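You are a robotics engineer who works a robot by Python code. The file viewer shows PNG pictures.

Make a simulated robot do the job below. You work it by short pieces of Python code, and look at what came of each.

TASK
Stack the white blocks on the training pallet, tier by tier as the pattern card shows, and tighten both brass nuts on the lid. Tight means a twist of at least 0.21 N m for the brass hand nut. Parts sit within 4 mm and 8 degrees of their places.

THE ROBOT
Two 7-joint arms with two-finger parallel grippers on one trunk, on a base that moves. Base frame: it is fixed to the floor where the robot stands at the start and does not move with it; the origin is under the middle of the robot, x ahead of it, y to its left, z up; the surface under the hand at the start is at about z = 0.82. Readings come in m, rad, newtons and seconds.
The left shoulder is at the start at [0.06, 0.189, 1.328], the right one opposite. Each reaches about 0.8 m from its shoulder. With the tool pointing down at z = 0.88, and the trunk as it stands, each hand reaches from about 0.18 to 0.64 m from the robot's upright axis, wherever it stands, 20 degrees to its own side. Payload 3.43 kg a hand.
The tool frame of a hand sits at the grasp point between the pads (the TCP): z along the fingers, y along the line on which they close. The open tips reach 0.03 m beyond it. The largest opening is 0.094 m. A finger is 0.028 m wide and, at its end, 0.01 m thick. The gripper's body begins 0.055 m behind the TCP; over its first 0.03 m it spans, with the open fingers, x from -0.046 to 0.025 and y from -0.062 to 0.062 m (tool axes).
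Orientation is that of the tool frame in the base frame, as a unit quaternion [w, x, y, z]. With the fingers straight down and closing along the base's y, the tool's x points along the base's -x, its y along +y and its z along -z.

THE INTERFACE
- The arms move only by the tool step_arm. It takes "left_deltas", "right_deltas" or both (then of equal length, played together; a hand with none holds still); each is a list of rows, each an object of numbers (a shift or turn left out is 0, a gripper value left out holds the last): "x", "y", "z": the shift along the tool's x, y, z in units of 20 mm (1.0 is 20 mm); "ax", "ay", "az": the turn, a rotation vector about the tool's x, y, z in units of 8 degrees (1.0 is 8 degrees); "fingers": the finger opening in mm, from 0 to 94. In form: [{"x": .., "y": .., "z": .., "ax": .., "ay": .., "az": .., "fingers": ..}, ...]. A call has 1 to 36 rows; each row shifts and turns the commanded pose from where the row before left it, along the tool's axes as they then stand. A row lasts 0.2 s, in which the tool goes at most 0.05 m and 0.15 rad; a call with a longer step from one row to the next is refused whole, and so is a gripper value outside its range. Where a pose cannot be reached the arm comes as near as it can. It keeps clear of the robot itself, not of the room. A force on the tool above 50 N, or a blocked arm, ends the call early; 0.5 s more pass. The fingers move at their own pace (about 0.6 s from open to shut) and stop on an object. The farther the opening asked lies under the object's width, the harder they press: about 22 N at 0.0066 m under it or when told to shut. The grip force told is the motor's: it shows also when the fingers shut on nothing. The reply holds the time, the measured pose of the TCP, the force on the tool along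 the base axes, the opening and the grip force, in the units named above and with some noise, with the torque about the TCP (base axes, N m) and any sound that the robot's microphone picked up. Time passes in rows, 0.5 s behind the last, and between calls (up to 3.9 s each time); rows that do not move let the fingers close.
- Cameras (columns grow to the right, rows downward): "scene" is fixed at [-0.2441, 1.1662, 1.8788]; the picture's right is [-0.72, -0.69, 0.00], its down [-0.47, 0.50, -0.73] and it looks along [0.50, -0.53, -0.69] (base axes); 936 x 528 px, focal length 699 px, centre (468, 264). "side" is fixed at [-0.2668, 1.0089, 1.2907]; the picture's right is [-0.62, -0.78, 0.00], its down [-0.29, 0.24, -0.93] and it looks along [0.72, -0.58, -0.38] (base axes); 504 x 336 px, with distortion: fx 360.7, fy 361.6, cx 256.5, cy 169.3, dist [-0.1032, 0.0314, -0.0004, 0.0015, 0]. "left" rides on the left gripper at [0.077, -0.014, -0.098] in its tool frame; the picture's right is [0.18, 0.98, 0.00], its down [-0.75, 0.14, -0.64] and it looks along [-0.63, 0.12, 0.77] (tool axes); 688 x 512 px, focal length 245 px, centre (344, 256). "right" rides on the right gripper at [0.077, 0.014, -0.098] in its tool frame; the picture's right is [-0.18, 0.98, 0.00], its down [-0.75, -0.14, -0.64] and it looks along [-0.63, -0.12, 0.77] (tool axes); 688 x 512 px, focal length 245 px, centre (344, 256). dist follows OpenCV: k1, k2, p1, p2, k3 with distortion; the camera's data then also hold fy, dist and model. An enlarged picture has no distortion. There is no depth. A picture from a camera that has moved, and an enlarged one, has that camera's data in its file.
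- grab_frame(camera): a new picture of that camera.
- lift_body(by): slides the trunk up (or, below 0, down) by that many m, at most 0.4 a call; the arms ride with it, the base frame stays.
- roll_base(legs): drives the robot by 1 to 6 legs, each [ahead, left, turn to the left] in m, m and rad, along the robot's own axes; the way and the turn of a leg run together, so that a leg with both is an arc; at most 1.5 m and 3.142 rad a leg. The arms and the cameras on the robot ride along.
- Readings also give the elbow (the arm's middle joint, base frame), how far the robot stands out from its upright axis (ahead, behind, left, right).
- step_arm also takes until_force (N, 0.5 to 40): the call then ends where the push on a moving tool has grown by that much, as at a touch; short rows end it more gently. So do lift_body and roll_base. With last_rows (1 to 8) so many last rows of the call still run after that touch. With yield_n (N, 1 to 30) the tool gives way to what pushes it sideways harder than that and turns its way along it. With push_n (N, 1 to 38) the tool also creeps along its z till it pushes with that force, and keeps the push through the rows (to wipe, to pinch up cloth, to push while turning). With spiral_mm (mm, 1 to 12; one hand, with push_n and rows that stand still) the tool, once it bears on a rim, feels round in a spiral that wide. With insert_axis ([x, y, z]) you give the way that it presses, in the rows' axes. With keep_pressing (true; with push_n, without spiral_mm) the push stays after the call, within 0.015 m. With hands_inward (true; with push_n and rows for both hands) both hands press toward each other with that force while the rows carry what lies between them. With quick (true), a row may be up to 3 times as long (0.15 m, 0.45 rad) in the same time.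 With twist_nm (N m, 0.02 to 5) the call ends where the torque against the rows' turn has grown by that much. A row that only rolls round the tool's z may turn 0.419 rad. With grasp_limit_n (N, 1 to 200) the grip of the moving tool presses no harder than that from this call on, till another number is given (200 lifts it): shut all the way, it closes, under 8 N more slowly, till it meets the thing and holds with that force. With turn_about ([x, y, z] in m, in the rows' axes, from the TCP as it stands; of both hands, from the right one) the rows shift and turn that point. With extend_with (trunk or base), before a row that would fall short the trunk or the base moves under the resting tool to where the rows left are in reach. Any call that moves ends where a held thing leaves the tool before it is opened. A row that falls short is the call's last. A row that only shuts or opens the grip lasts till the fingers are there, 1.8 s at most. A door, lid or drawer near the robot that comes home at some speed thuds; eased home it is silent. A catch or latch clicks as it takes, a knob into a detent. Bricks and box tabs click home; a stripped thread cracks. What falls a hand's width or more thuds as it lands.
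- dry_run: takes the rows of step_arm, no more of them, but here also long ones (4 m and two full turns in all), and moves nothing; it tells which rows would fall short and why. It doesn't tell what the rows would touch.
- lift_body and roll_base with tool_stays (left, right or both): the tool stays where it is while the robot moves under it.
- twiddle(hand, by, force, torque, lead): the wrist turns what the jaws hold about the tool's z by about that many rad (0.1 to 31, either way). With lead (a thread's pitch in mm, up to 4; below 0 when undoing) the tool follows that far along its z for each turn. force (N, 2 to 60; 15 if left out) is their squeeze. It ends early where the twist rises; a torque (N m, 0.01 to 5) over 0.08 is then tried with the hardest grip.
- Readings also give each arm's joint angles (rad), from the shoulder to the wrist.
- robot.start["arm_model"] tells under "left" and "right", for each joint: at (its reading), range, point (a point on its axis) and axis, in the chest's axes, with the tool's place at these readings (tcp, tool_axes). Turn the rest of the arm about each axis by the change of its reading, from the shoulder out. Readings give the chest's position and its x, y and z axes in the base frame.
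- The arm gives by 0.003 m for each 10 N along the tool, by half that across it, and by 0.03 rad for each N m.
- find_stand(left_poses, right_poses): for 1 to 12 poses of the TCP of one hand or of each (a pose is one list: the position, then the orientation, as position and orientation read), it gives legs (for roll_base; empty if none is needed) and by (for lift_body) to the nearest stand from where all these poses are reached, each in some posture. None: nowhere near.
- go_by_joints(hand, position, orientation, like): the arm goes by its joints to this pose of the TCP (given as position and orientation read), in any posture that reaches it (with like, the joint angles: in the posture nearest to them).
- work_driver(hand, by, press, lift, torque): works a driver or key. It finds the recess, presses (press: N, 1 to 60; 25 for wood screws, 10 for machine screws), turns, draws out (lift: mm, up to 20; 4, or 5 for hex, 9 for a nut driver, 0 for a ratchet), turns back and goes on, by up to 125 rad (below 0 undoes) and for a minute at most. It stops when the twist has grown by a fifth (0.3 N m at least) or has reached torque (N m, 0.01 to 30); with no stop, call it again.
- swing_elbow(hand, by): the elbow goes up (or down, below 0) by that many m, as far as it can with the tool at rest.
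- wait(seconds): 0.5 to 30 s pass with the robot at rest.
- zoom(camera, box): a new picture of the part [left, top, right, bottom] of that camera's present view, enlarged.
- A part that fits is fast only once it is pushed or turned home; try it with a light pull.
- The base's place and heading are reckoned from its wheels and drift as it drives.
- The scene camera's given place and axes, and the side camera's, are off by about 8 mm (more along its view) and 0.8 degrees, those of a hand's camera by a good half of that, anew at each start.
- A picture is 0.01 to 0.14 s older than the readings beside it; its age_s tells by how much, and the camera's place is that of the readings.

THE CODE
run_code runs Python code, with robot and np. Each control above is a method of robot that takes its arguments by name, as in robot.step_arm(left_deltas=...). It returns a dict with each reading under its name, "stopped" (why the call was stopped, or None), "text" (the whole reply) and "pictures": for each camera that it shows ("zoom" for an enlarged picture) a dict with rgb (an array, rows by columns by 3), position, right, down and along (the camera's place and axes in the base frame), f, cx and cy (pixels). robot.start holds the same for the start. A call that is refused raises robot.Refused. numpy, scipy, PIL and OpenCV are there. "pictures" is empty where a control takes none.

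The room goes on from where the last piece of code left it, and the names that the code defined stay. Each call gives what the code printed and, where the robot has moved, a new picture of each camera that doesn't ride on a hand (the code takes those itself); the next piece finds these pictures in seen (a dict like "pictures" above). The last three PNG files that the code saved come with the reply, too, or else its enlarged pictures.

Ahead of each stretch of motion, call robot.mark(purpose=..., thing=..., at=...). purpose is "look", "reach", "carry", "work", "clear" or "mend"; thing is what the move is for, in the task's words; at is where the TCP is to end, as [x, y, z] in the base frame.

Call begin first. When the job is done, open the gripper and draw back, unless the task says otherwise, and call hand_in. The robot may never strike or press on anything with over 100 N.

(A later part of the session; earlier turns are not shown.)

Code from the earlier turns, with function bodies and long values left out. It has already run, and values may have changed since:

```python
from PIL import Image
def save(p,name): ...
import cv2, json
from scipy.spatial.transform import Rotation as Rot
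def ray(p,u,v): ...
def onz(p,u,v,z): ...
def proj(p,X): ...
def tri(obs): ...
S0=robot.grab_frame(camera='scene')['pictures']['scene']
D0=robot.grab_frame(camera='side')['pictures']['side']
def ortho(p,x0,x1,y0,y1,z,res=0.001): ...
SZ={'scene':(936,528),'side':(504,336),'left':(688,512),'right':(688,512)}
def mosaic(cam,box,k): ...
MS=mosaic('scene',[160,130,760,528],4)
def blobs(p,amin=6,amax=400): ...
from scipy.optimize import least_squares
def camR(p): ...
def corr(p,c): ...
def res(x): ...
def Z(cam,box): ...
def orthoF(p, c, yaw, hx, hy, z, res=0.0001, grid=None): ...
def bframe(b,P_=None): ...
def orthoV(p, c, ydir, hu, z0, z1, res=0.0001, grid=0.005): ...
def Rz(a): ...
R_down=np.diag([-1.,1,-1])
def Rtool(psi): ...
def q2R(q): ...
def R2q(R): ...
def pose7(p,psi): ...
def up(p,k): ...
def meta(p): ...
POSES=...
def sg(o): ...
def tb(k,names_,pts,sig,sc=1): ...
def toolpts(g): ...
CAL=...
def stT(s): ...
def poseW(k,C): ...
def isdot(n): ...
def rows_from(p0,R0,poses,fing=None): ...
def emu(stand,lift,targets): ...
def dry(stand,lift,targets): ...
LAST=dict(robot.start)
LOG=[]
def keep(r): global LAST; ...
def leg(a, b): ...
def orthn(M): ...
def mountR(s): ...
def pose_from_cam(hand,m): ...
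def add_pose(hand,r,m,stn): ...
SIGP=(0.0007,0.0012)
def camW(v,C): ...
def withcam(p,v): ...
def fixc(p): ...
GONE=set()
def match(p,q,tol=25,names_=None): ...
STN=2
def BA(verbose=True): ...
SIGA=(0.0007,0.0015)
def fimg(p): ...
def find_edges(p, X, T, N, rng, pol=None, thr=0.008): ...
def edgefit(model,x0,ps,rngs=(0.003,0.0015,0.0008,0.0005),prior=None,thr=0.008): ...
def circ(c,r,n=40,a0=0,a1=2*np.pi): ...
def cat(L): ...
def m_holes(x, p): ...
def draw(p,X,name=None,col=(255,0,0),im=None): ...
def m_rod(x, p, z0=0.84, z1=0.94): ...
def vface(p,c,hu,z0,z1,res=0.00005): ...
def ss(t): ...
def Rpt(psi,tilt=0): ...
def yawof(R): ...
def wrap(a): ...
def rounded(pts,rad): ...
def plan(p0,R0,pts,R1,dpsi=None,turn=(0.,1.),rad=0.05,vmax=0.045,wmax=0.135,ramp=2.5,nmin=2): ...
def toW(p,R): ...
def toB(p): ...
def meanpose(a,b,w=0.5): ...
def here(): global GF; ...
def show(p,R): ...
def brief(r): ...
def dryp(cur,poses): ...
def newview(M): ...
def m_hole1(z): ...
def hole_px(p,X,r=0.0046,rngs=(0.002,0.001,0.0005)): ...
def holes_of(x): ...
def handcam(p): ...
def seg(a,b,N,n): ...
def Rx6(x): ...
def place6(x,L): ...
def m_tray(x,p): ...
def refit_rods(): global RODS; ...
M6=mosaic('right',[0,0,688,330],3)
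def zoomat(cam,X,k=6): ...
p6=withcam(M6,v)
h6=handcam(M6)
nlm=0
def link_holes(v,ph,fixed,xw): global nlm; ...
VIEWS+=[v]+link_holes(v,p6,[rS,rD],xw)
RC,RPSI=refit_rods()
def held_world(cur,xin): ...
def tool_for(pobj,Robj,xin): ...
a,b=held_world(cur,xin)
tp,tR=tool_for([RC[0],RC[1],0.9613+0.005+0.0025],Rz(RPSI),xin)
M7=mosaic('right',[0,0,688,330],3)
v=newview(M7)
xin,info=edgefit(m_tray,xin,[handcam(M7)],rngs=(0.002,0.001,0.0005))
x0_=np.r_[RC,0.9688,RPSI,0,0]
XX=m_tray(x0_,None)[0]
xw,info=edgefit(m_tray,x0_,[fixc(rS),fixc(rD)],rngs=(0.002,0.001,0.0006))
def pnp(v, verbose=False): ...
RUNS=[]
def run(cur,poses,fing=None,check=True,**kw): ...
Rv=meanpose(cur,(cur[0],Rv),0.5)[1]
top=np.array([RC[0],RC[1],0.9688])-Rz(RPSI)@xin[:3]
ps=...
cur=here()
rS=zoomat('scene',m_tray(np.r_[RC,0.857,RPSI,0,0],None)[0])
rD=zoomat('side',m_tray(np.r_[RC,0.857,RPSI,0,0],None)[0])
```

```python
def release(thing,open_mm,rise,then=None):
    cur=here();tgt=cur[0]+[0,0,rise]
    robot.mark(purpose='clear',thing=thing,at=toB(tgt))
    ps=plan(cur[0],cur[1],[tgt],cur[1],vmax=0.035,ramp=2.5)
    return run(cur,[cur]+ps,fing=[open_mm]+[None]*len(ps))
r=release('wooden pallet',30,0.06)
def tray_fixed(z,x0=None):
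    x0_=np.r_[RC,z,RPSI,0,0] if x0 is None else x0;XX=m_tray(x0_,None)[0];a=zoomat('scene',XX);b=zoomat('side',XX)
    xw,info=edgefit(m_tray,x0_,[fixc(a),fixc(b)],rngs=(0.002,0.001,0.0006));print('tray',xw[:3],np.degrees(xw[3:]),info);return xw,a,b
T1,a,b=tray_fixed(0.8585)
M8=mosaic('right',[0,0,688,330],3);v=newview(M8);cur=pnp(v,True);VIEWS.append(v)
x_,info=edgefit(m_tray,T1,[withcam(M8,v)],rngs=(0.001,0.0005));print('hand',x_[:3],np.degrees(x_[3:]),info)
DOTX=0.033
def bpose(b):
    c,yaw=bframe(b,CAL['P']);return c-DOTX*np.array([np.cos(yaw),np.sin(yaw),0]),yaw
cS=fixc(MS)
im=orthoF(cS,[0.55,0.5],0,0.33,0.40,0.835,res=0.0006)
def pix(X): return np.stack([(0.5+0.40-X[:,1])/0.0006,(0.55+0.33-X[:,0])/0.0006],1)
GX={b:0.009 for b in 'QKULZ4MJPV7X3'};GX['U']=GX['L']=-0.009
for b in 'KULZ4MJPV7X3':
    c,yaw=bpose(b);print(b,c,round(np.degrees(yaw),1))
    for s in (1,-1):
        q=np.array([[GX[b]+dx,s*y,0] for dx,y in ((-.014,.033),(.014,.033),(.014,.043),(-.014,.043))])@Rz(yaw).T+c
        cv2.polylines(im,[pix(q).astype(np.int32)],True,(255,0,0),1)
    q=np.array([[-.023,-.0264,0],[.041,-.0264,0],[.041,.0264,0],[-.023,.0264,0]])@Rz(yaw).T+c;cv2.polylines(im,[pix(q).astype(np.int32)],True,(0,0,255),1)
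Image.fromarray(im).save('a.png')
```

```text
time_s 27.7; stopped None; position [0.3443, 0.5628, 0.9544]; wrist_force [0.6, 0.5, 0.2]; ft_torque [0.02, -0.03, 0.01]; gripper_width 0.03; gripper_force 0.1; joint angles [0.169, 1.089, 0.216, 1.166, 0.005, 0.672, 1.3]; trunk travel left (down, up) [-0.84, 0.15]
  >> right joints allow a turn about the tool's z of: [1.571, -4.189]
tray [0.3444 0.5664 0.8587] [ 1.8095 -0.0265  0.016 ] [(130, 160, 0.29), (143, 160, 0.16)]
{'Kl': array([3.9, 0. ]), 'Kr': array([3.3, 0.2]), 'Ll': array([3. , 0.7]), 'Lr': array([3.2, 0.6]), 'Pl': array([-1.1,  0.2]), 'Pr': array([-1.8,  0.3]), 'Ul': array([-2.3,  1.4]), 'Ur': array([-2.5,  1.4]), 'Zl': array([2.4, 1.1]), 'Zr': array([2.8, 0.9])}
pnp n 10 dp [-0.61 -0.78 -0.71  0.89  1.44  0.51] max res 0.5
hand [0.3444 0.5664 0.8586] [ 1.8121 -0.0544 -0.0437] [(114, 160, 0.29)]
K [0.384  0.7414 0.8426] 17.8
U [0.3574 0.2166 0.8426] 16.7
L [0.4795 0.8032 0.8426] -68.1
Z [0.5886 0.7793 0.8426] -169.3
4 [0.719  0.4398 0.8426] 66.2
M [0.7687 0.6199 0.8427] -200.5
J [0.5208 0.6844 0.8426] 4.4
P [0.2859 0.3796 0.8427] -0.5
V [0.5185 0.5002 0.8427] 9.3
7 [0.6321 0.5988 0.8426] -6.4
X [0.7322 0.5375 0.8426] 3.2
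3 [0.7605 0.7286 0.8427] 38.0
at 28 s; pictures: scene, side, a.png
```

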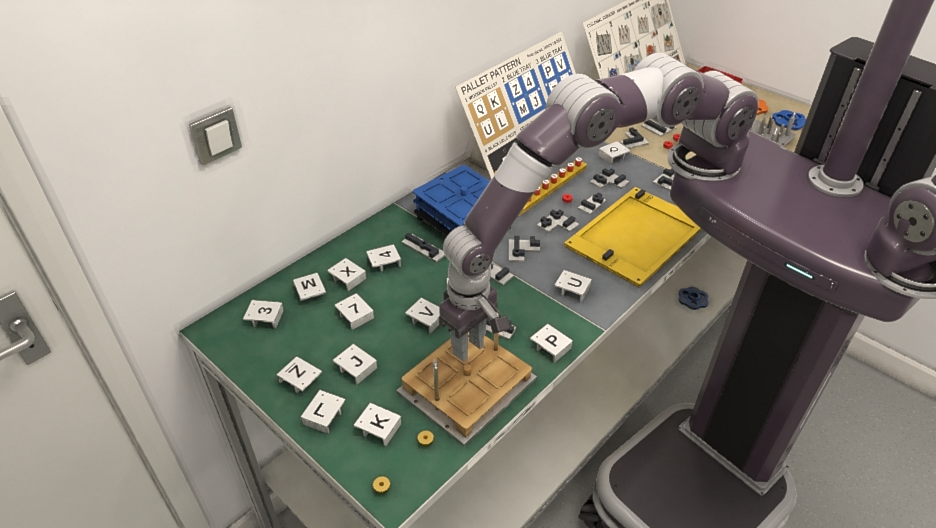

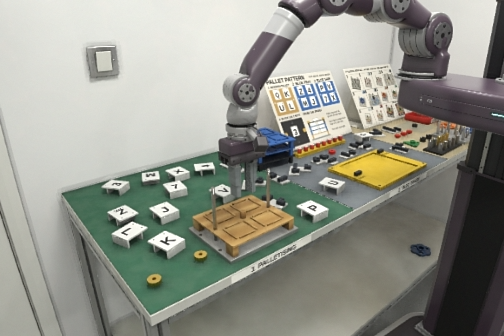

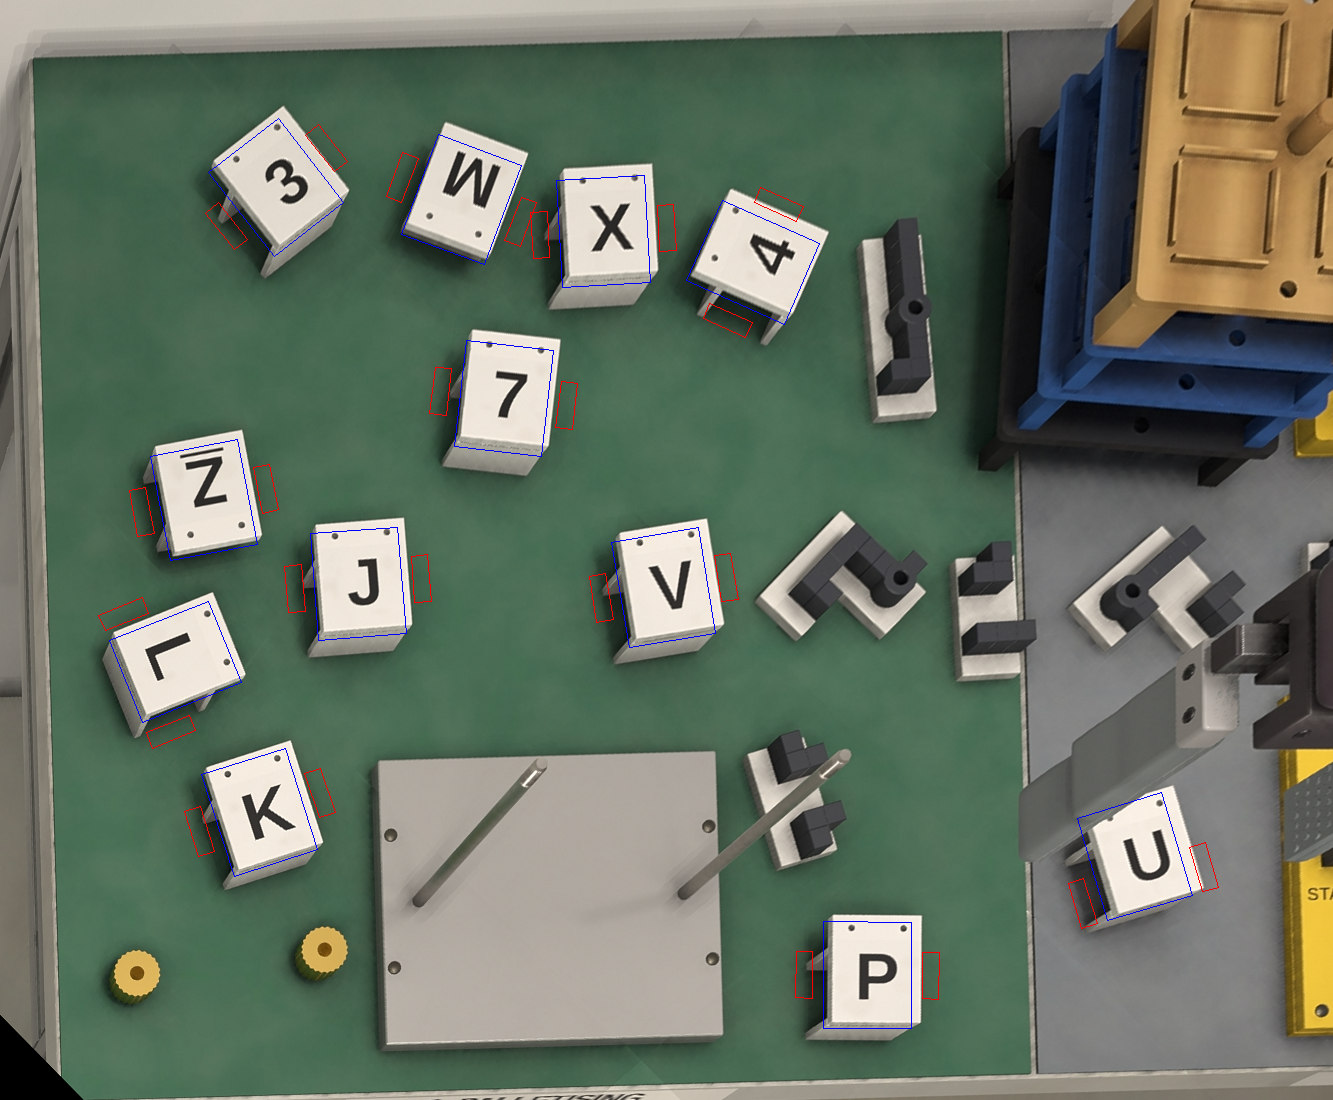

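```python
def blend(cur,mix):
    Rl=RUNS[-1]['end'][1];Rl=Rz(wrap(yawof(cur[1])-yawof(Rl)))@Rl
    return cur[0],meanpose((cur[0],Rl),cur,mix)[1]
def grasp_pose(b,flip=False,tilt=0,depth=0.013):
    c,yaw=bpose(b);tip=c+Rz(yaw)@[GX[b],0,-depth];R=Rpt(yaw+(np.pi if flip else 0),tilt)
    return tip-0.03*R[:,2],R
def reach_plan(cur,gp,vias,hover=0.06,dpsi=None,turn=(0.1,0.85),rad=0.05,**kw):
    ps=plan(cur[0],cur[1],list(vias)+[gp[0]+[0,0,hover],gp[0]],gp[1],dpsi=dpsi,turn=turn,rad=rad,**kw);return ps
def pshow(ps):
    for p,R in ps: print('   ',np.round(p,3),round(np.degrees(yawof(R)),1))
def ease_end(ps):
    return ps
def plan(p0,R0,pts,R1,dpsi=None,turn=(0.,1.),rad=0.05,vmax=0.045,wmax=0.135,ramp=2.5,nmin=2,slow0=0.,slow1=0.,vs=0.014,nmax=36):
    Pp,L=rounded([p0]+list(pts),rad);s=np.linspace(0,1,len(Pp))
    d=wrap(yawof(R1)-yawof(R0))
    if dpsi is not None: d+=2*np.pi*np.round((dpsi-d)/(2*np.pi))
    rem=Rot.from_matrix((Rz(d)@R0).T@R1).as_rotvec()
    t=np.clip((s-turn[0])/(turn[1]-turn[0]),0,1);e=0.2
    u=np.where(t<e,t*t/(2*e*(1-e)),np.where(t>1-e,1-(1-t)**2/(2*e*(1-e)),(t-e/2)/(1-e)))
    ang=np.hypot(d,np.linalg.norm(rem));sm=(s[1:]+s[:-1])/2*L;vl=np.full(len(sm),vmax)
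    if slow0: vl=np.minimum(vl,vs+np.maximum(sm-slow0,0)*0.45)
    if slow1: vl=np.minimum(vl,vs+np.maximum(L-sm-slow1,0)*0.45)
    cost=np.maximum(np.linalg.norm(np.diff(Pp,axis=0),axis=1)/vl,np.diff(u)*ang/wmax)+1e-9;Cc=np.r_[0,np.cumsum(cost)];N0=Cc[-1]
    N=max(nmin,int(np.ceil(N0+ramp if N0>ramp else 2*np.sqrt(N0*ramp))))
    if N>nmax and N0<=nmax-0.6: N=nmax
    ta=min(N/2,max(N-N0,0.5));tt=np.arange(1,N+1,dtype=float);vv=1/(N-ta)
    f=np.where(tt<ta,vv*tt*tt/(2*ta),np.where(tt>N-ta,1-vv*(N-tt)**2/(2*ta),vv*(tt-ta/2)))
    si=np.interp(f*N0,Cc,s);out=[]
    for x_ in si:
        ui=np.interp(x_,s,u);out.append((np.array([np.interp(x_,s,Pp[:,i]) for i in range(3)]),Rz(d*ui)@R0@Rot.from_rotvec(rem*ui).as_matrix()))
    return out
def do_pick(name,cur,ps,opening=68,open_from=0):
    robot.mark(purpose='reach',thing=name,at=toB(ps[-1][0]))
    n=len(ps);return run(cur,ps+[ps[-1]]*2,fing=[None]*open_from+[opening]*(n+1-open_from)+[0])
def m_block(x,p):
    L=[circ([DOTX,0.01555,0],0.002,16),circ([DOTX,-0.01555,0],0.002,16),seg([0.041,-0.022,0],[0.041,0.022,0],[1,0,0],16),seg([-0.023,-0.022,0],[-0.023,0.022,0],[-1,0,0],16)]
    for s in (1,-1): L.append(seg([-0.02,s*0.0264,0],[0.038,s*0.0264,0],[0,s,0],20))
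    pol=np.r_[np.ones(32),-np.ones(72)]
    return place6(x,cat(L))+(pol,)
def inhand_block(M,x0):
    h=handcam(M);x,info=edgefit(m_block,x0,[h],rngs=(0.0018,0.0012,0.0006,0.0004),prior=[.01,.01,.003,.03,.02,.02]);print('in hand',(x[:3]*1000).round(2),np.degrees(x[3:]).round(2),info)
    return x
def x6_of(p,R):
    yaw=np.arctan2(R[1,0]-R[0,1],R[0,0]+R[1,1]);w=Rot.from_matrix(R@Rz(-yaw)).as_rotvec();return np.r_[p,yaw+w[2],w[0],w[1]]
def expect_inhand(b,gp):
    c,yaw=bpose(b);RH=gp[1]@R_down;return x6_of(RH.T@(c-gp[0]),RH.T@Rz(yaw))
gp=grasp_pose('U');cur=blend(cur,0.7)
ps=reach_plan(cur,gp,[cur[0]*[1,1,0]+[0,0,1.02],[0.355,0.42,1.02]],hover=0.10,rad=[0.03,0.08,0.07],slow1=0.025,ramp=2)
pshow(ps);print(dryp(cur,ps))
```

```text
[0.343 0.565 0.961] -0.2
    [0.343 0.565 0.986] -0.2
    [0.345 0.544 1.017] 0.1
    [0.349 0.5   1.02 ] 1.7
    [0.352 0.455 1.019] 4.2
    [0.353 0.41  1.013] 6.8
    [0.353 0.366 1.004] 9.3
    [0.352 0.323 0.992] 11.9
    [0.351 0.28  0.979] 14.4
    [0.35  0.241 0.958] 16.3
    [0.349 0.219 0.925] 16.7
    [0.349 0.214 0.899] 16.7
    [0.349 0.214 0.883] 16.7
    [0.349 0.214 0.87 ] 16.7
    [0.349 0.214 0.862] 16.7
    [0.349 0.214 0.86 ] 16.7
every row is in reach
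at 28 s; pictures: scene, side
```

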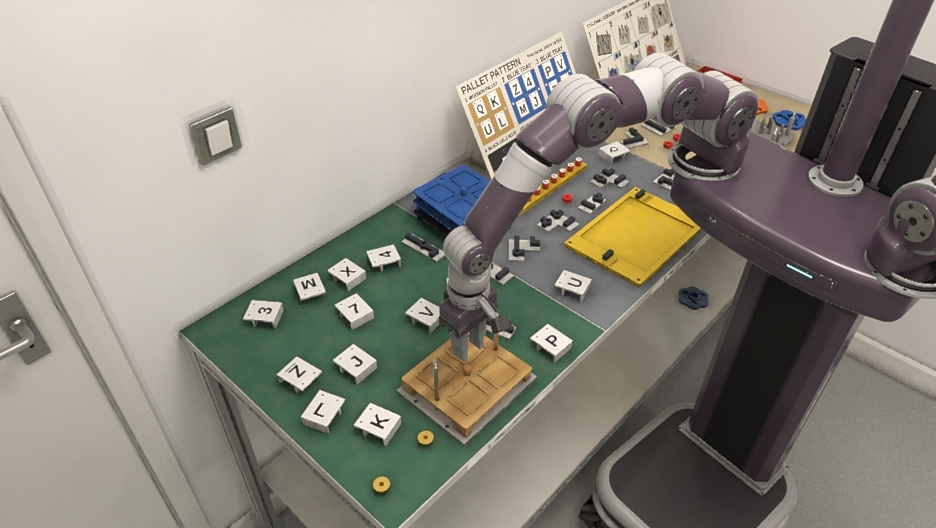

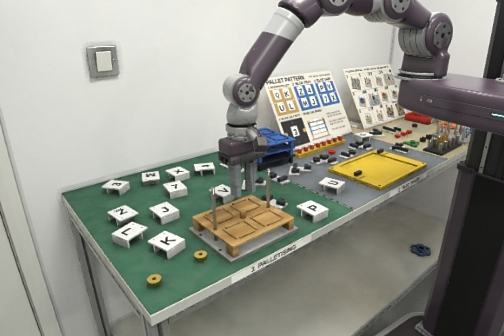

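```python
r=do_pick('white block U',cur,ps)
def grip_look(b,gp):
    global xin,cur,MG
    xe=expect_inhand(b,gp);GONE.add(b)
    MG=mosaic('right',[230,130,459,300],3)
    xin=inhand_block(MG,xe);print('expected',(xe[:3]*1000).round(2),np.degrees(xe[3:]).round(2))
    draw(handcam(MG),m_block(xin,None)[0],'a.png')
    cur=here();print('at',show(*cur),'aim',gp[0])
grip_look('U',gp)
```

```text
time_s 32.8; stopped None; position [0.3498, 0.2115, 0.8601]; wrist_force [0.6, -0.4, -0.2]; ft_torque [0.03, 0.0, -0.01]; gripper_width 0.052; gripper_force 22.1; joint angles [0.709, 0.785, 0.909, 1.857, 0.003, -0.412, 0.471]; trunk travel left (down, up) [-0.84, 0.15]
  >> left_mean force: [-0.03, -0.14, -0.16]
  >> right_mean force: [-0.1, 0.07, 0.17]
  >> right joints allow a turn about the tool's z of: [2.443, -3.316]
in hand [  8.64  -0.06 -17.31] [ 0.44  0.11 -0.4 ] [(89, 104, 0.61)]
expected [  9.  -0. -17.] [0. 0. 0.]
at [0.3494 0.2152 0.8599] yaw 16.42 zaxis [4.  0.6] aim [0.3488 0.214  0.8596]
at 33 s; pictures: scene, side, a.png
```

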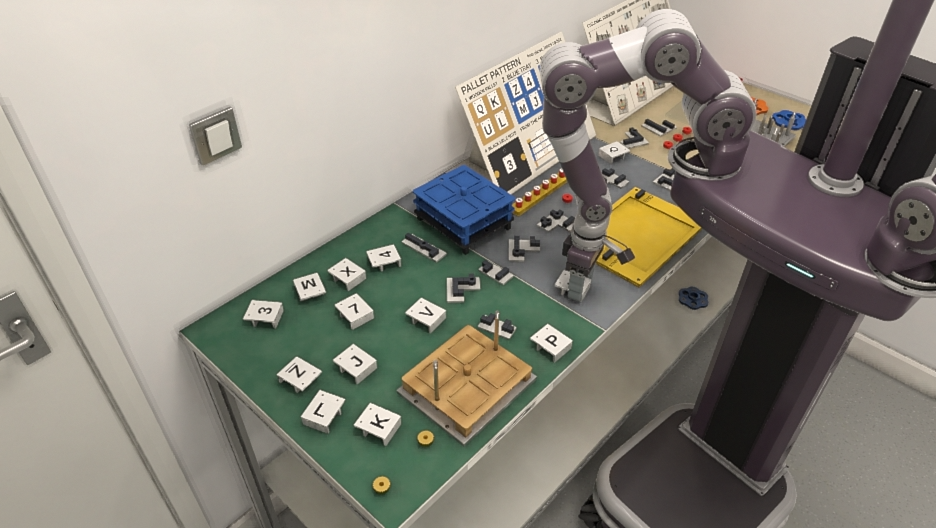

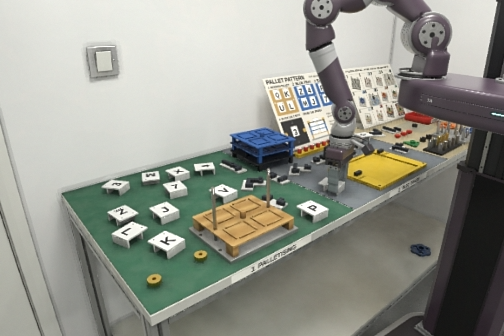

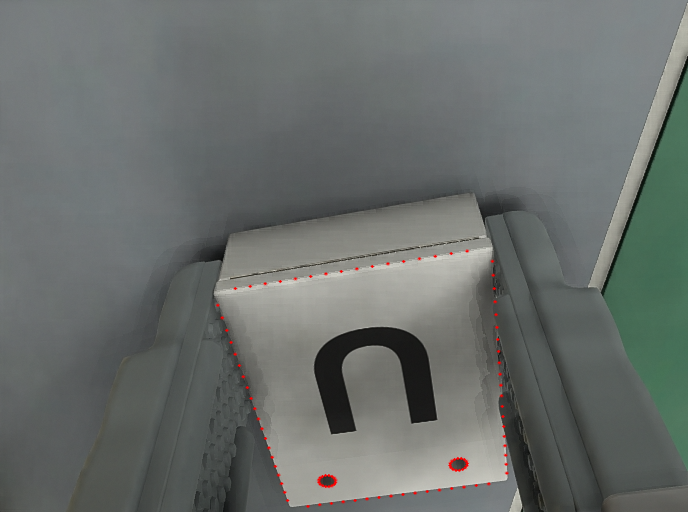

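```python
BH=0.0226
NEST={'Q':(1,1),'K':(1,-1),'U':(-1,1),'L':(-1,-1),'Z':(1,1),'4':(1,-1),'M':(-1,1),'J':(-1,-1),'P':(1,1),'V':(1,-1),'7':(-1,1),'X':(-1,-1)}
def nest_pose(b,T):
    sx,sy=NEST[b];return T[:3]+Rz(T[3])@[sx*0.04,sy*0.04,BH],Rz(T[3])
def carry_plan(cur,tp,vias,up=0.06,over=0.06,dpsi=None,turn=(0.12,0.82),rad=0.05,hov=0.009,**kw):
    kw.setdefault('slow1',0.012);kw.setdefault('slow0',0.008);kw.setdefault('ramp',2)
    pts=([cur[0]+[0,0,up]] if up else [])+list(vias)+[tp[0]+[0,0,over],tp[0]+[0,0,hov]]
    return plan(cur[0],cur[1],pts,tp[1],dpsi=dpsi,turn=turn,rad=rad,**kw)
def lvl(x): return np.r_[x[:4],x[4:]*0.5]
def hover_look(b,T):
    global xin,cur,MH,vH
    MH=mosaic('right',[0,0,688,330],3);vH=newview(MH);cur=pnp(vH,True);VIEWS.append(vH)
    xin=inhand_block(MH,xin);a,Rb=held_world(cur,xin);n,Rn=nest_pose(b,T)
    pw=withcam(MH,vH);x_,info=edgefit(m_tray,T,[pw],rngs=(0.0012,0.0006),prior=[.003,.003,.0003,.01,.0003,.0003])
    print('tray seen - known',((x_[:3]-T[:3])*1000).round(2),np.degrees(x_[3]-T[3]).round(2),info)
    print('block - nest (mm)',((a-n)*1000).round(2),'yaw',np.degrees(x6_of(a,Rb@Rn.T)[3:]).round(2),'tool',show(*cur))
    im=draw(pw,m_tray(T,None)[0]);im=draw(handcam(MH),m_block(xin,None)[0],im=im,col=(0,0,255))
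    Image.fromarray(cv2.resize(im,None,fx=0.6,fy=0.6,interpolation=cv2.INTER_AREA)).save('a.png')
tp=tool_for(*nest_pose('U',T1),lvl(xin));cur=blend(cur,0.4)
ps=carry_plan(cur,tp,[[0.33,0.42,1.025]],up=0.11,over=0.125,rad=[0.07,0.08,0.05])
pshow(ps)
robot.mark(purpose='carry',thing='white block U',at=toB(tp[0]))
r=run(cur,ps)
hover_look('U',T1)
```

```text
[0.349 0.215 0.862] 16.4
    [0.349 0.215 0.87 ] 16.4
    [0.349 0.215 0.885] 16.4
    [0.349 0.216 0.913] 16.4
    [0.348 0.232 0.95 ] 16.3
    [0.344 0.267 0.978] 15.1
    [0.341 0.309 0.995] 13.1
    [0.336 0.352 1.007] 11.0
    [0.331 0.396 1.016] 8.9
    [0.325 0.44  1.022] 6.8
    [0.318 0.484 1.024] 4.8
    [0.309 0.528 1.024] 2.7
    [0.301 0.572 1.022] 1.5
    [0.295 0.603 0.993] 1.4
    [0.295 0.605 0.955] 1.4
    [0.295 0.605 0.931] 1.4
    [0.295 0.605 0.917] 1.4
    [0.295 0.605 0.91 ] 1.4
    [0.295 0.605 0.908] 1.4
time_s 37.5; stopped None; position [0.295, 0.6024, 0.9078]; wrist_force [0.2, -0.2, 0.9]; ft_torque [0.0, 0.02, 0.02]; gripper_width 0.052; gripper_force 21.5; joint angles [0.056, 1.365, 0.07, 0.956, 0.007, 0.754, 1.379]; trunk travel left (down, up) [-0.84, 0.15]
  >> right joints allow a turn about the tool's z of: [1.571, -4.363]
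{'Kl': array([2.7, 1.3]), 'Kr': array([2.6, 1.2]), 'Pl': array([0.9, 1.8]), 'Pr': array([0.6, 1.8])}
pnp n 4 dp [-0.12 -0.64 -0.42  0.94  0.25 -1.45] max res 0.3
in hand [  8.66  -0.09 -17.5 ] [ 0.4   0.14 -0.61] [(86, 104, 0.56)]
tray seen - known [ 0.13 -0.01 -0.16] -0.03 [(70, 160, 0.28)]
block - nest (mm) [-2.18 -0.41  8.23] yaw [ 0.32 -0.11 -0.39] tool [0.2924 0.6046 0.9071] yaw 1.73 zaxis [-3.8 -4.7]
at 38 s; pictures: scene, side, a.png
```

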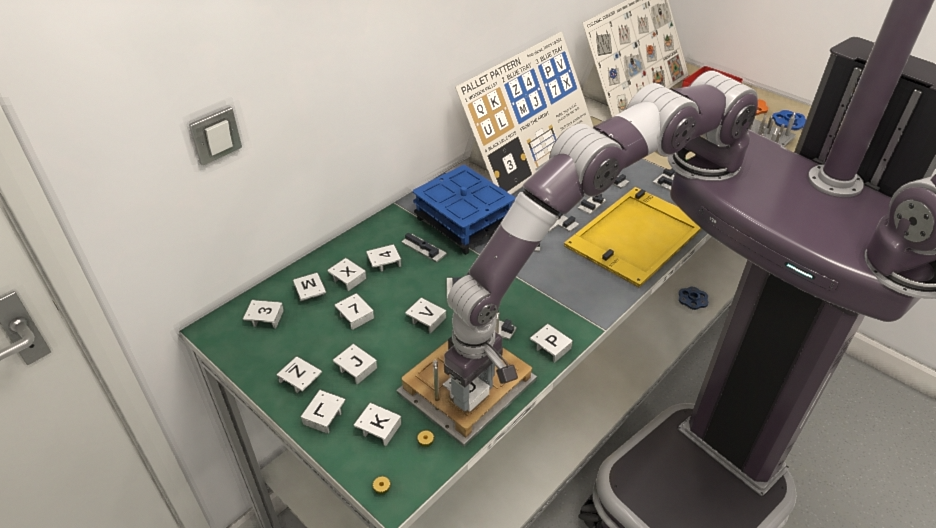

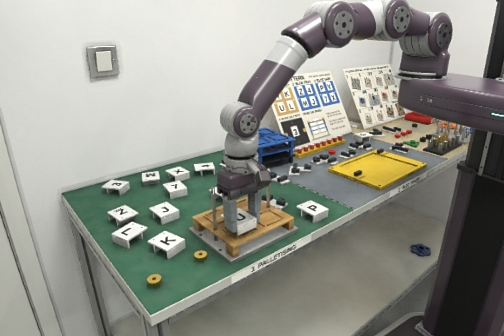

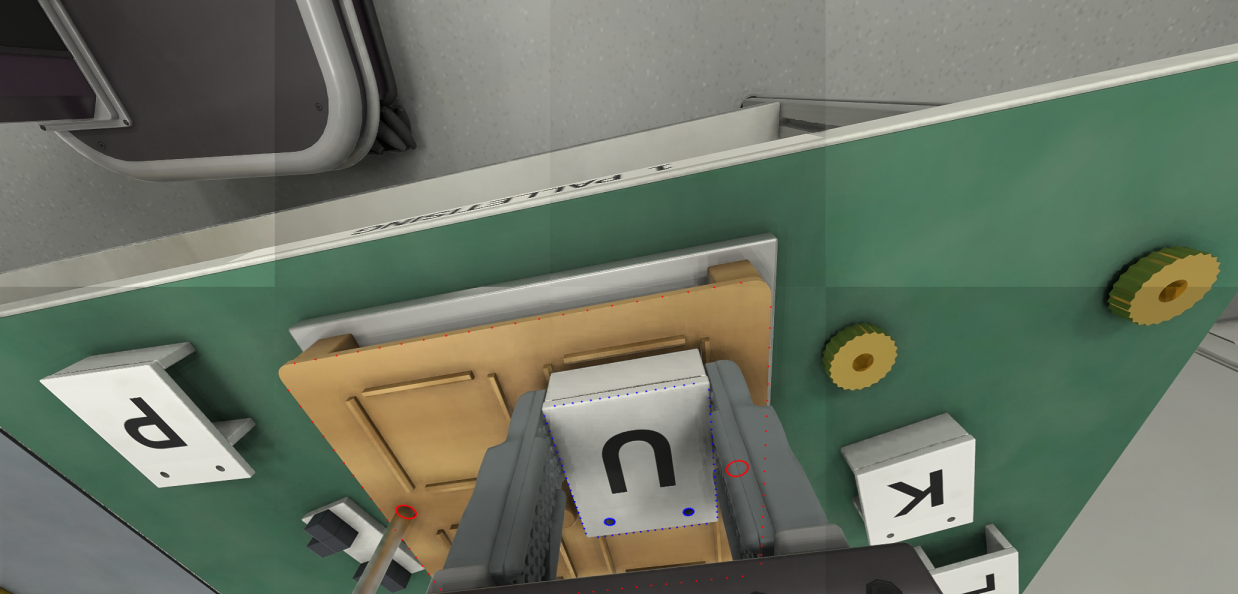

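```python
def set_down(b,T,npose=None,force=3.0):
    global cur,xin,MG
    n,Rn=npose or nest_pose(b,T);a,Rb=held_world(cur,xin);dyaw=-x6_of(a,Rb@Rn.T)[3]
    R1=Rz(dyaw)@cur[1];p1=n-(R1@R_down)@xin[:3];h=cur[0][2]-p1[2]
    d=p1+[0,0,h]-cur[0];zs=[h-0.001,max(h-0.0025,0.0055),0.0045,0.003,0.0015,0.,-0.001,-0.002,-0.003];fr=[0.6,1]+[1]*7
    ps=[(cur[0]+d*f+[0,0,z-h],Rz(dyaw*f)@cur[1]) for z,f in zip(zs,fr)]
    r=run(cur,ps,until_force=force)
    MG=mosaic('right',[0,60,688,330],2.5);v=newview(MG);cur=pnp(v)
    xin=inhand_block(MG,xin);a,Rb=held_world(cur,xin);e=(a-n)*1000
    print('SET block - nest (mm)',e.round(2),'yaw',np.degrees(x6_of(a,Rb@Rn.T)[3:]).round(2))
    return abs(e[2])<1.0 and np.abs(e[:2]).max()<2.0
def block_fixed(b,n,Rn,name=None):
    x0=x6_of(n,Rn);XX=m_block(x0,None)[0];a=zoomat('scene',XX);c=zoomat('side',XX)
    x,info=edgefit(m_block,x0,[fixc(a),fixc(c)],rngs=(0.0015,0.001,0.0006),prior=[.01,.01,.003,.05,.02,.02])
    print(b,'fixed cams: off nest (mm)',(Rn.T@(x[:3]-n)*1000).round(2),'deg',np.degrees([wrap(x[3]-x0[3]),x[4],x[5]]).round(2),info)
    if name: Image.fromarray(np.hstack([a['rgb'][96:432,200:740],c['rgb']])).save(name)
    return x
ok=set_down('U',T1)
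if ok:
    r=release('white block U',62,0.07)
    block_fixed('U',*nest_pose('U',T1),'a.png')
```

```text
time_s 39.5; stopped stopped in row 8 (right hand): the force on the tool changed by as much as was asked; the commanded pose now lies on the row's line, as far along as the tool got; position [0.2972, 0.6028, 0.8995]; wrist_force [-0.2, 0.6, 0.1]; ft_torque [-0.02, 0.03, 0.01]; gripper_width 0.052; gripper_force 21.7; joint angles [0.061, 1.396, 0.063, 0.927, 0.005, 0.761, 1.384]; trunk travel left (down, up) [-0.84, 0.15]
  >> right joints allow a turn about the tool's z of: [1.571, -4.363]
  >> stopped in row 8 (right hand): the force on the tool changed by as much as was asked; the commanded pose now lies on the row's line, as far along as the tool got
{'Kl': array([1. , 0.9]), 'Pl': array([2. , 0.2]), 'Pr': array([1.9, 0. ])}
in hand [  8.61  -0.06 -17.49] [ 0.35  0.02 -0.44] [(89, 104, 0.52)]
SET block - nest (mm) [0.16 0.1  0.17] yaw [-0.22 -0.35 -0.31]
time_s 41.4; stopped None; position [0.2969, 0.6014, 0.9701]; wrist_force [0.9, 1.0, 0.0]; ft_torque [0.01, 0.04, 0.02]; gripper_width 0.062; gripper_force 0.1; joint angles [0.061, 1.194, 0.079, 1.068, 0.003, 0.803, 1.386]; trunk travel left (down, up) [-0.84, 0.15]
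  >> right joints allow a turn about the tool's z of: [1.571, -4.363]
U fixed cams: off nest (mm) [-0.1   0.31  0.47] deg [-0.37 -0.17 -0.24] [(71, 104, 0.37), (101, 104, 0.34)]
Traceback (most recent call last):
  File "code32", line 22, in <module>
    block_fixed('U',*nest_pose('U',T1),'a.png')
    ~~~~~~~~~~~^^^^^^^^^^^^^^^^^^^^^^^^^^^^^^^^
  File "code32", line 17, in block_fixed
    if name: Image.fromarray(np.hstack([a['rgb'][96:432,200:740],c['rgb']])).save(name)
                             ~~~~~~~~~^^^^^^^^^^^^^^^^^^^^^^^^^^^^^^^^^^^^^
ValueError: all the input array dimensions except for the concatenation axis must match exactly, but along dimension 0, the array at index 0 has size 336 and the array at index 1 has size 332
at 41 s; pictures: scene, side, 212_zoom.png, 216_zoom.png, 217_zoom.png
```

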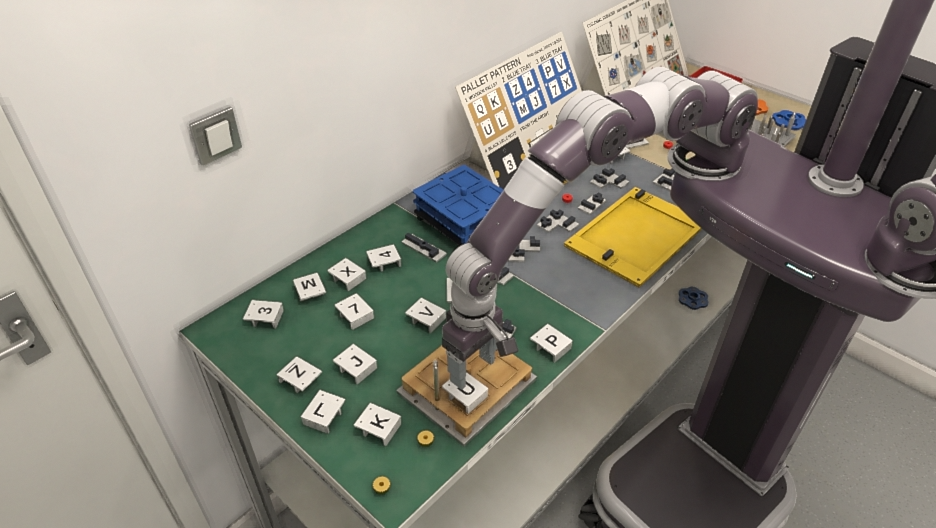

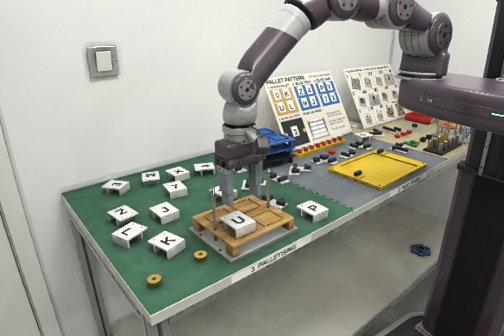

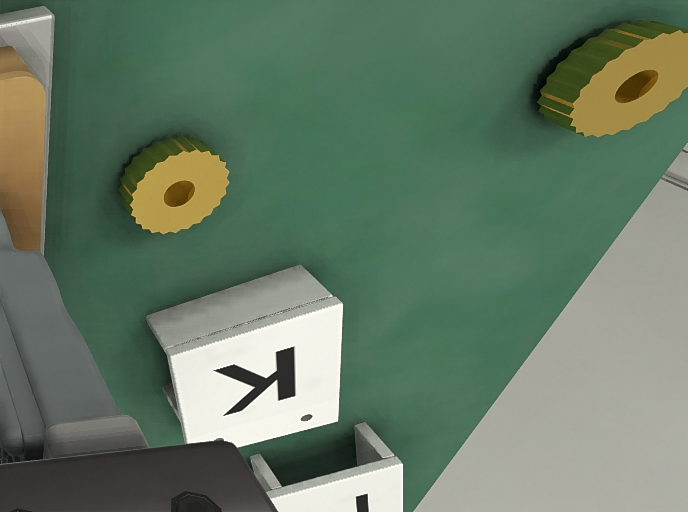

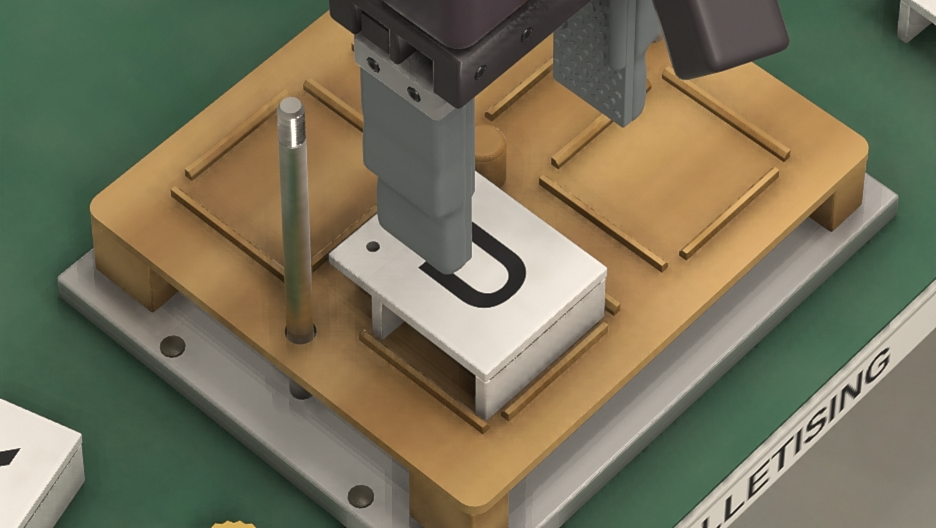

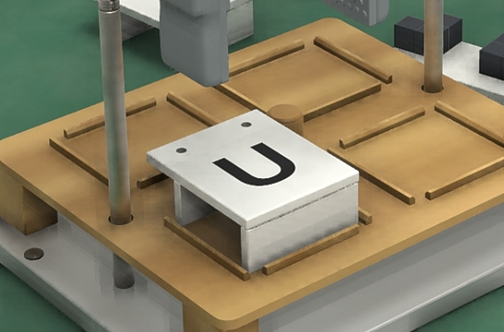

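```python
BH=0.0229
def block_fixed(b,n,Rn,name=None):
    x0=x6_of(n,Rn);XX=m_block(x0,None)[0];a=zoomat('scene',XX);c=zoomat('side',XX)
    x,info=edgefit(m_block,x0,[fixc(a),fixc(c)],rngs=(0.0015,0.001,0.0006),prior=[.01,.01,.003,.05,.02,.02])
    print(b,'fixed cams: off nest (mm)',(Rn.T@(x[:3]-n)*1000).round(2),'deg',np.degrees([wrap(x[3]-x0[3]),x[4],x[5]]).round(2),info)
    if name: Image.fromarray(np.hstack([a['rgb'][100:430,200:740],c['rgb'][:330]])).save(name)
    return x
def standW():
    x,y,h=LAST['robot x, y, heading'];s=CAL['st'][STN];p=Rz(s[2])@[x,y,0]+[s[0],s[1],0];return np.array([p[0],p[1],h+s[2]])
def emu2(stand,lift,poses):
    s0=standW();Rr=Rz(s0[2]-stand[2]);return [(Rr@(np.array(p)-[stand[0],stand[1],lift])+[s0[0],s0[1],0],Rr@R) for p,R in poses]
def dry2(stand,lift,poses,label=''):
    t=robot.dry_run(right_deltas=rows_from(*cur,emu2(stand,lift,poses)))['text'];print(label,':',t[:260])
cur=here();print(standW(),show(*cur))
D=np.radians
def above(gp,h): return (gp[0]+[0,0,h],gp[1])
def placeP(b,z,gx,flip=False,tilt=0):
    sx,sy=NEST.get(b,(0,0));R=Rpt(RPSI+(np.pi if flip else 0),tilt);return np.r_[RC,z+BH-0.013]+Rz(RPSI)@[sx*.04+gx,sy*.04,0]-0.03*R[:,2],R
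for ys in (0.37,0.40):
    S2=(0.026,ys-0.065,D(91.6));print('ys',ys);mid=(np.array([0.45,0.6,1.03]),Rtool(0))
    gp=placeP('L',0.8587,-0.009);dry2(S2,0,[mid,above(gp,0.125),gp],'L place')
    gp=placeP('X',0.918,0.009);dry2(S2,0,[mid,above(gp,0.07),gp],'X place')
    gp=(np.array([0.347,0.486,0.985]),Rtool(0));dry2(S2,0,[mid,above(gp,0.04),gp],'nut')
    gp=grasp_pose('Z',True);dry2(S2,0,[mid,above(gp,0.1),gp],'Z')
    gp=grasp_pose('X');dry2(S2,0,[mid,above(gp,0.1),gp],'X')
    for t in (15,):
        gp=grasp_pose('M',True,D(t));print(gp[1][:,2]);dry2(S2,0,[mid,above(gp,0.1),gp],'M %d'%t)
        gp=grasp_pose('3',False,D(t));dry2(S2,0,[mid,above(gp,0.1),gp],'3 %d'%t)
    gp=grasp_pose('P');dry2(S2,0.15,[mid,(np.array([0.45,0.38,0.95]),Rtool(0)),above(gp,0.04),gp],'P')
```

```text
[0.0185 0.0447 1.4676] [0.295  0.605  0.9701] yaw 1.23 zaxis [-1.1 -4.1]
ys 0.37
L place : every row is in reach
X place : every row is in reach
nut : every row is in reach
Z : every row is in reach
X : every row is in reach
[-0.2425  0.0905 -0.9659]
M 15 : right hand would fall short: row 2, 3 (row 2: joint 6 at its end (1 is at the shoulder); short by 0.111 m and 0.14 rad; no clear posture reaches the last pose from here; it does with the base 0.0 m ahead and -0.2 to the left; with extend_with the robot looks f
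3 15 : right hand would fall short: row 2, 3 (row 2: joint 6 at its end (1 is at the shoulder); short by 0.176 m and 0.349 rad; no clear posture reaches the last pose from here; it does with the base 0.0 m ahead and -0.3 to the left; with extend_with the robot looks 
P : every row is in reach
ys 0.4
L place : every row is in reach
X place : every row is in reach
nut : every row is in reach
Z : every row is in reach
X : every row is in reach
[-0.2425  0.0905 -0.9659]
M 15 : right hand would fall short: row 2, 3 (row 2: joint 6 at its end (1 is at the shoulder); short by 0.102 m and 0.14 rad; no clear posture reaches the last pose from here; it does with the base 0.0 m ahead and -0.2 to the left; with extend_with the robot looks f
3 15 : right hand would fall short: row 2, 3 (row 2: joint 6 at its end (1 is at the shoulder); short by 0.162 m and 0.314 rad; no clear posture reaches the last pose from here; it does with the base 0.0 m ahead and -0.3 to the left; with extend_with the robot looks 
P : every row is in reach
at 41 s; pictures: scene, side
```

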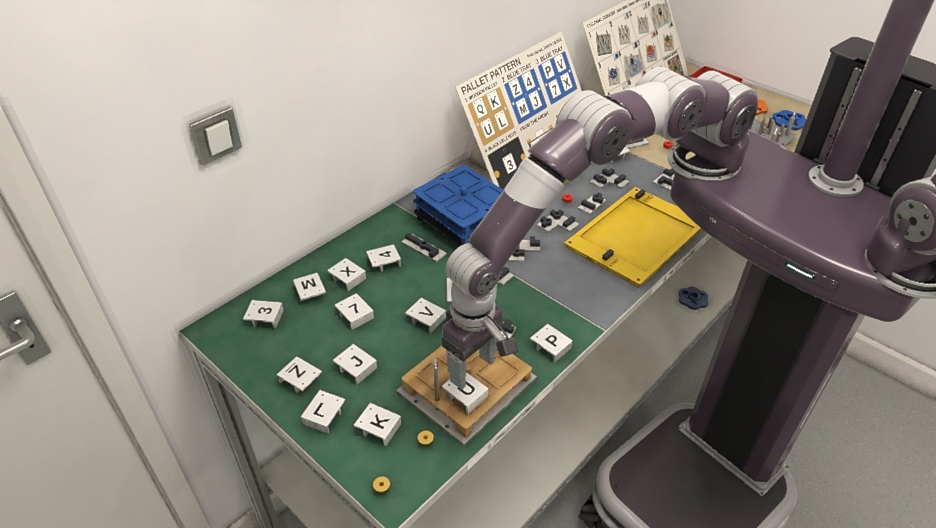

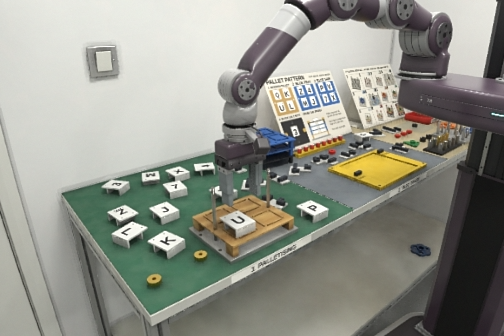

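```python
for ys in (0.39,0.42):
    S2=(0.026,ys-0.065,D(91.6));print('ys',ys);mid=(np.array([0.45,0.6,1.03]),Rtool(0))
    gp=placeP('L',0.8587,-0.009);dry2(S2,0,[mid,above(gp,0.125),gp],'L place')
    gp=placeP('X',0.918,0.009);dry2(S2,0,[mid,above(gp,0.07),gp],'X place')
    gp=(np.array([0.347,0.486,0.985]),Rtool(0));dry2(S2,0,[mid,above(gp,0.04),gp],'nut')
    for t in (-12,-18):
        gp=grasp_pose('M',True,D(t));dry2(S2,0,[mid,above(gp,0.08),gp],'M %d'%t)
        gp=grasp_pose('3',False,D(t));dry2(S2,0,[mid,above(gp,0.08),gp],'3 %d'%t)
    gp=placeP('M',0.888,0.009,True,D(-18));dry2(S2,0,[mid,(np.array([0.4,0.6,1.03]),Rtool(D(90))),above(gp,0.1),gp],'M place')
    for lf in (0,0.08):
        gp=grasp_pose('P');dry2(S2,lf,[mid,(np.array([0.45,0.38,0.95]),Rtool(0)),above(gp,0.04),gp],'P %.2f'%lf)
```

```text
ys 0.39
L place : every row is in reach
X place : every row is in reach
nut : every row is in reach
M -12 : right hand would fall short: row 3 (row 3: joint 6 at its end (1 is at the shoulder); short by 0.013 m and 0.0 rad; the last pose is in reach with the trunk moved by -0.05 m; with extend_with the robot looks for a place from which the rows are in reach)
3 -12 : right hand would fall short: row 2, 3 (row 2: joint 6 at its end (1 is at the shoulder); short by 0.03 m and 0.052 rad; no clear posture reaches the last pose from here; it does with the base 0.071 m ahead and -0.071 to the left; with extend_with the robot loo
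M -18 : every row is in reach
3 -18 : right hand would fall short: row 2, 3 (row 2: the arm is stretched; short by 0.005 m and 0.017 rad; the last pose is in reach with the trunk moved by -0.1 m; with extend_with the robot looks for a place from which the rows are in reach)
M place : every row is in reach
P 0.00 : every row is in reach
P 0.08 : every row is in reach
ys 0.42
L place : every row is in reach
X place : every row is in reach
nut : every row is in reach
M -12 : every row is in reach
3 -12 : right hand would fall short: row 2, 3 (row 2: joint 6 at its end (1 is at the shoulder); short by 0.013 m and 0.017 rad; no clear posture reaches the last pose from here; it does with the base 0.0 m ahead and -0.1 to the left; with extend_with the robot looks 
M -18 : every row is in reach
3 -18 : right hand would fall short: row 3 (row 3: the arm is stretched; short by 0.037 m and 0.0 rad; the last pose is in reach with the trunk moved by -0.05 m; with extend_with the robot looks for a place from which the rows are in reach)
M place : every row is in reach
P 0.00 : every row is in reach
P 0.08 : every row is in reach
at 41 s; pictures: scene, side
```

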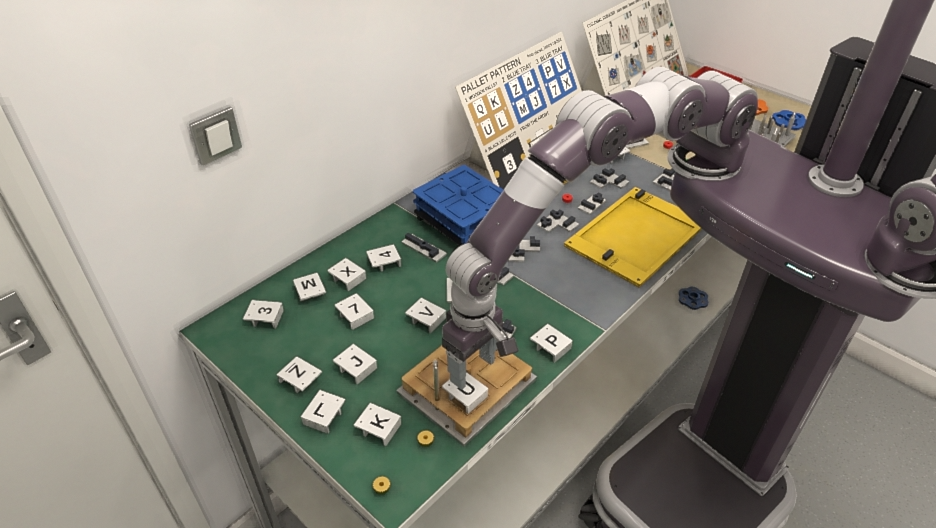

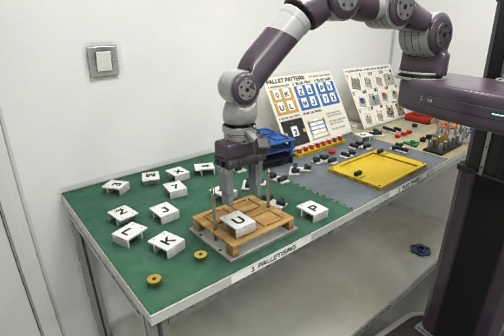

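```python
gp=grasp_pose('Q');cur=blend(here(),0.6)
ps=reach_plan(cur,gp,[cur[0]*[1,1,0]+[0,0,1.025],[0.45,0.33,1.03],[0.52,0.0,1.0]],hover=0.085,rad=[0.03,0.15,0.12,0.05],slow1=0.025,ramp=2,turn=(0.12,0.85))
print(len(ps),gp[0],dryp(cur,ps))
r=do_pick('white block Q',cur,ps)
grip_look('Q',gp)
```

```text
28 [ 0.609  -0.2737  0.8597] every row is in reach
time_s 49.0; stopped None; position [0.6067, -0.2785, 0.8542]; wrist_force [-0.1, 0.6, -0.3]; ft_torque [0.0, 0.03, 0.0]; gripper_width 0.0517; gripper_force 21.9; joint angles [2.206, 1.573, 0.061, 0.707, 0.007, 0.805, 1.058]; trunk travel left (down, up) [-0.84, 0.15]
  >> left_mean force: [0.0, 0.02, -0.14]
  >> right_mean force: [0.1, -0.06, 0.15]
  >> right joints allow a turn about the tool's z of: [1.92, -4.014]
in hand [-13.15   0.03 -12.32] [-0.65 -1.28  1.77] [(43, 104, 0.39)]
expected [ -9.   0. -17.] [0. 0. 0.]
at [ 0.608  -0.274   0.8543] yaw -102.94 zaxis [2.  6.4] aim [ 0.609  -0.2737  0.8597]
at 49 s; pictures: scene, side, a.png
```

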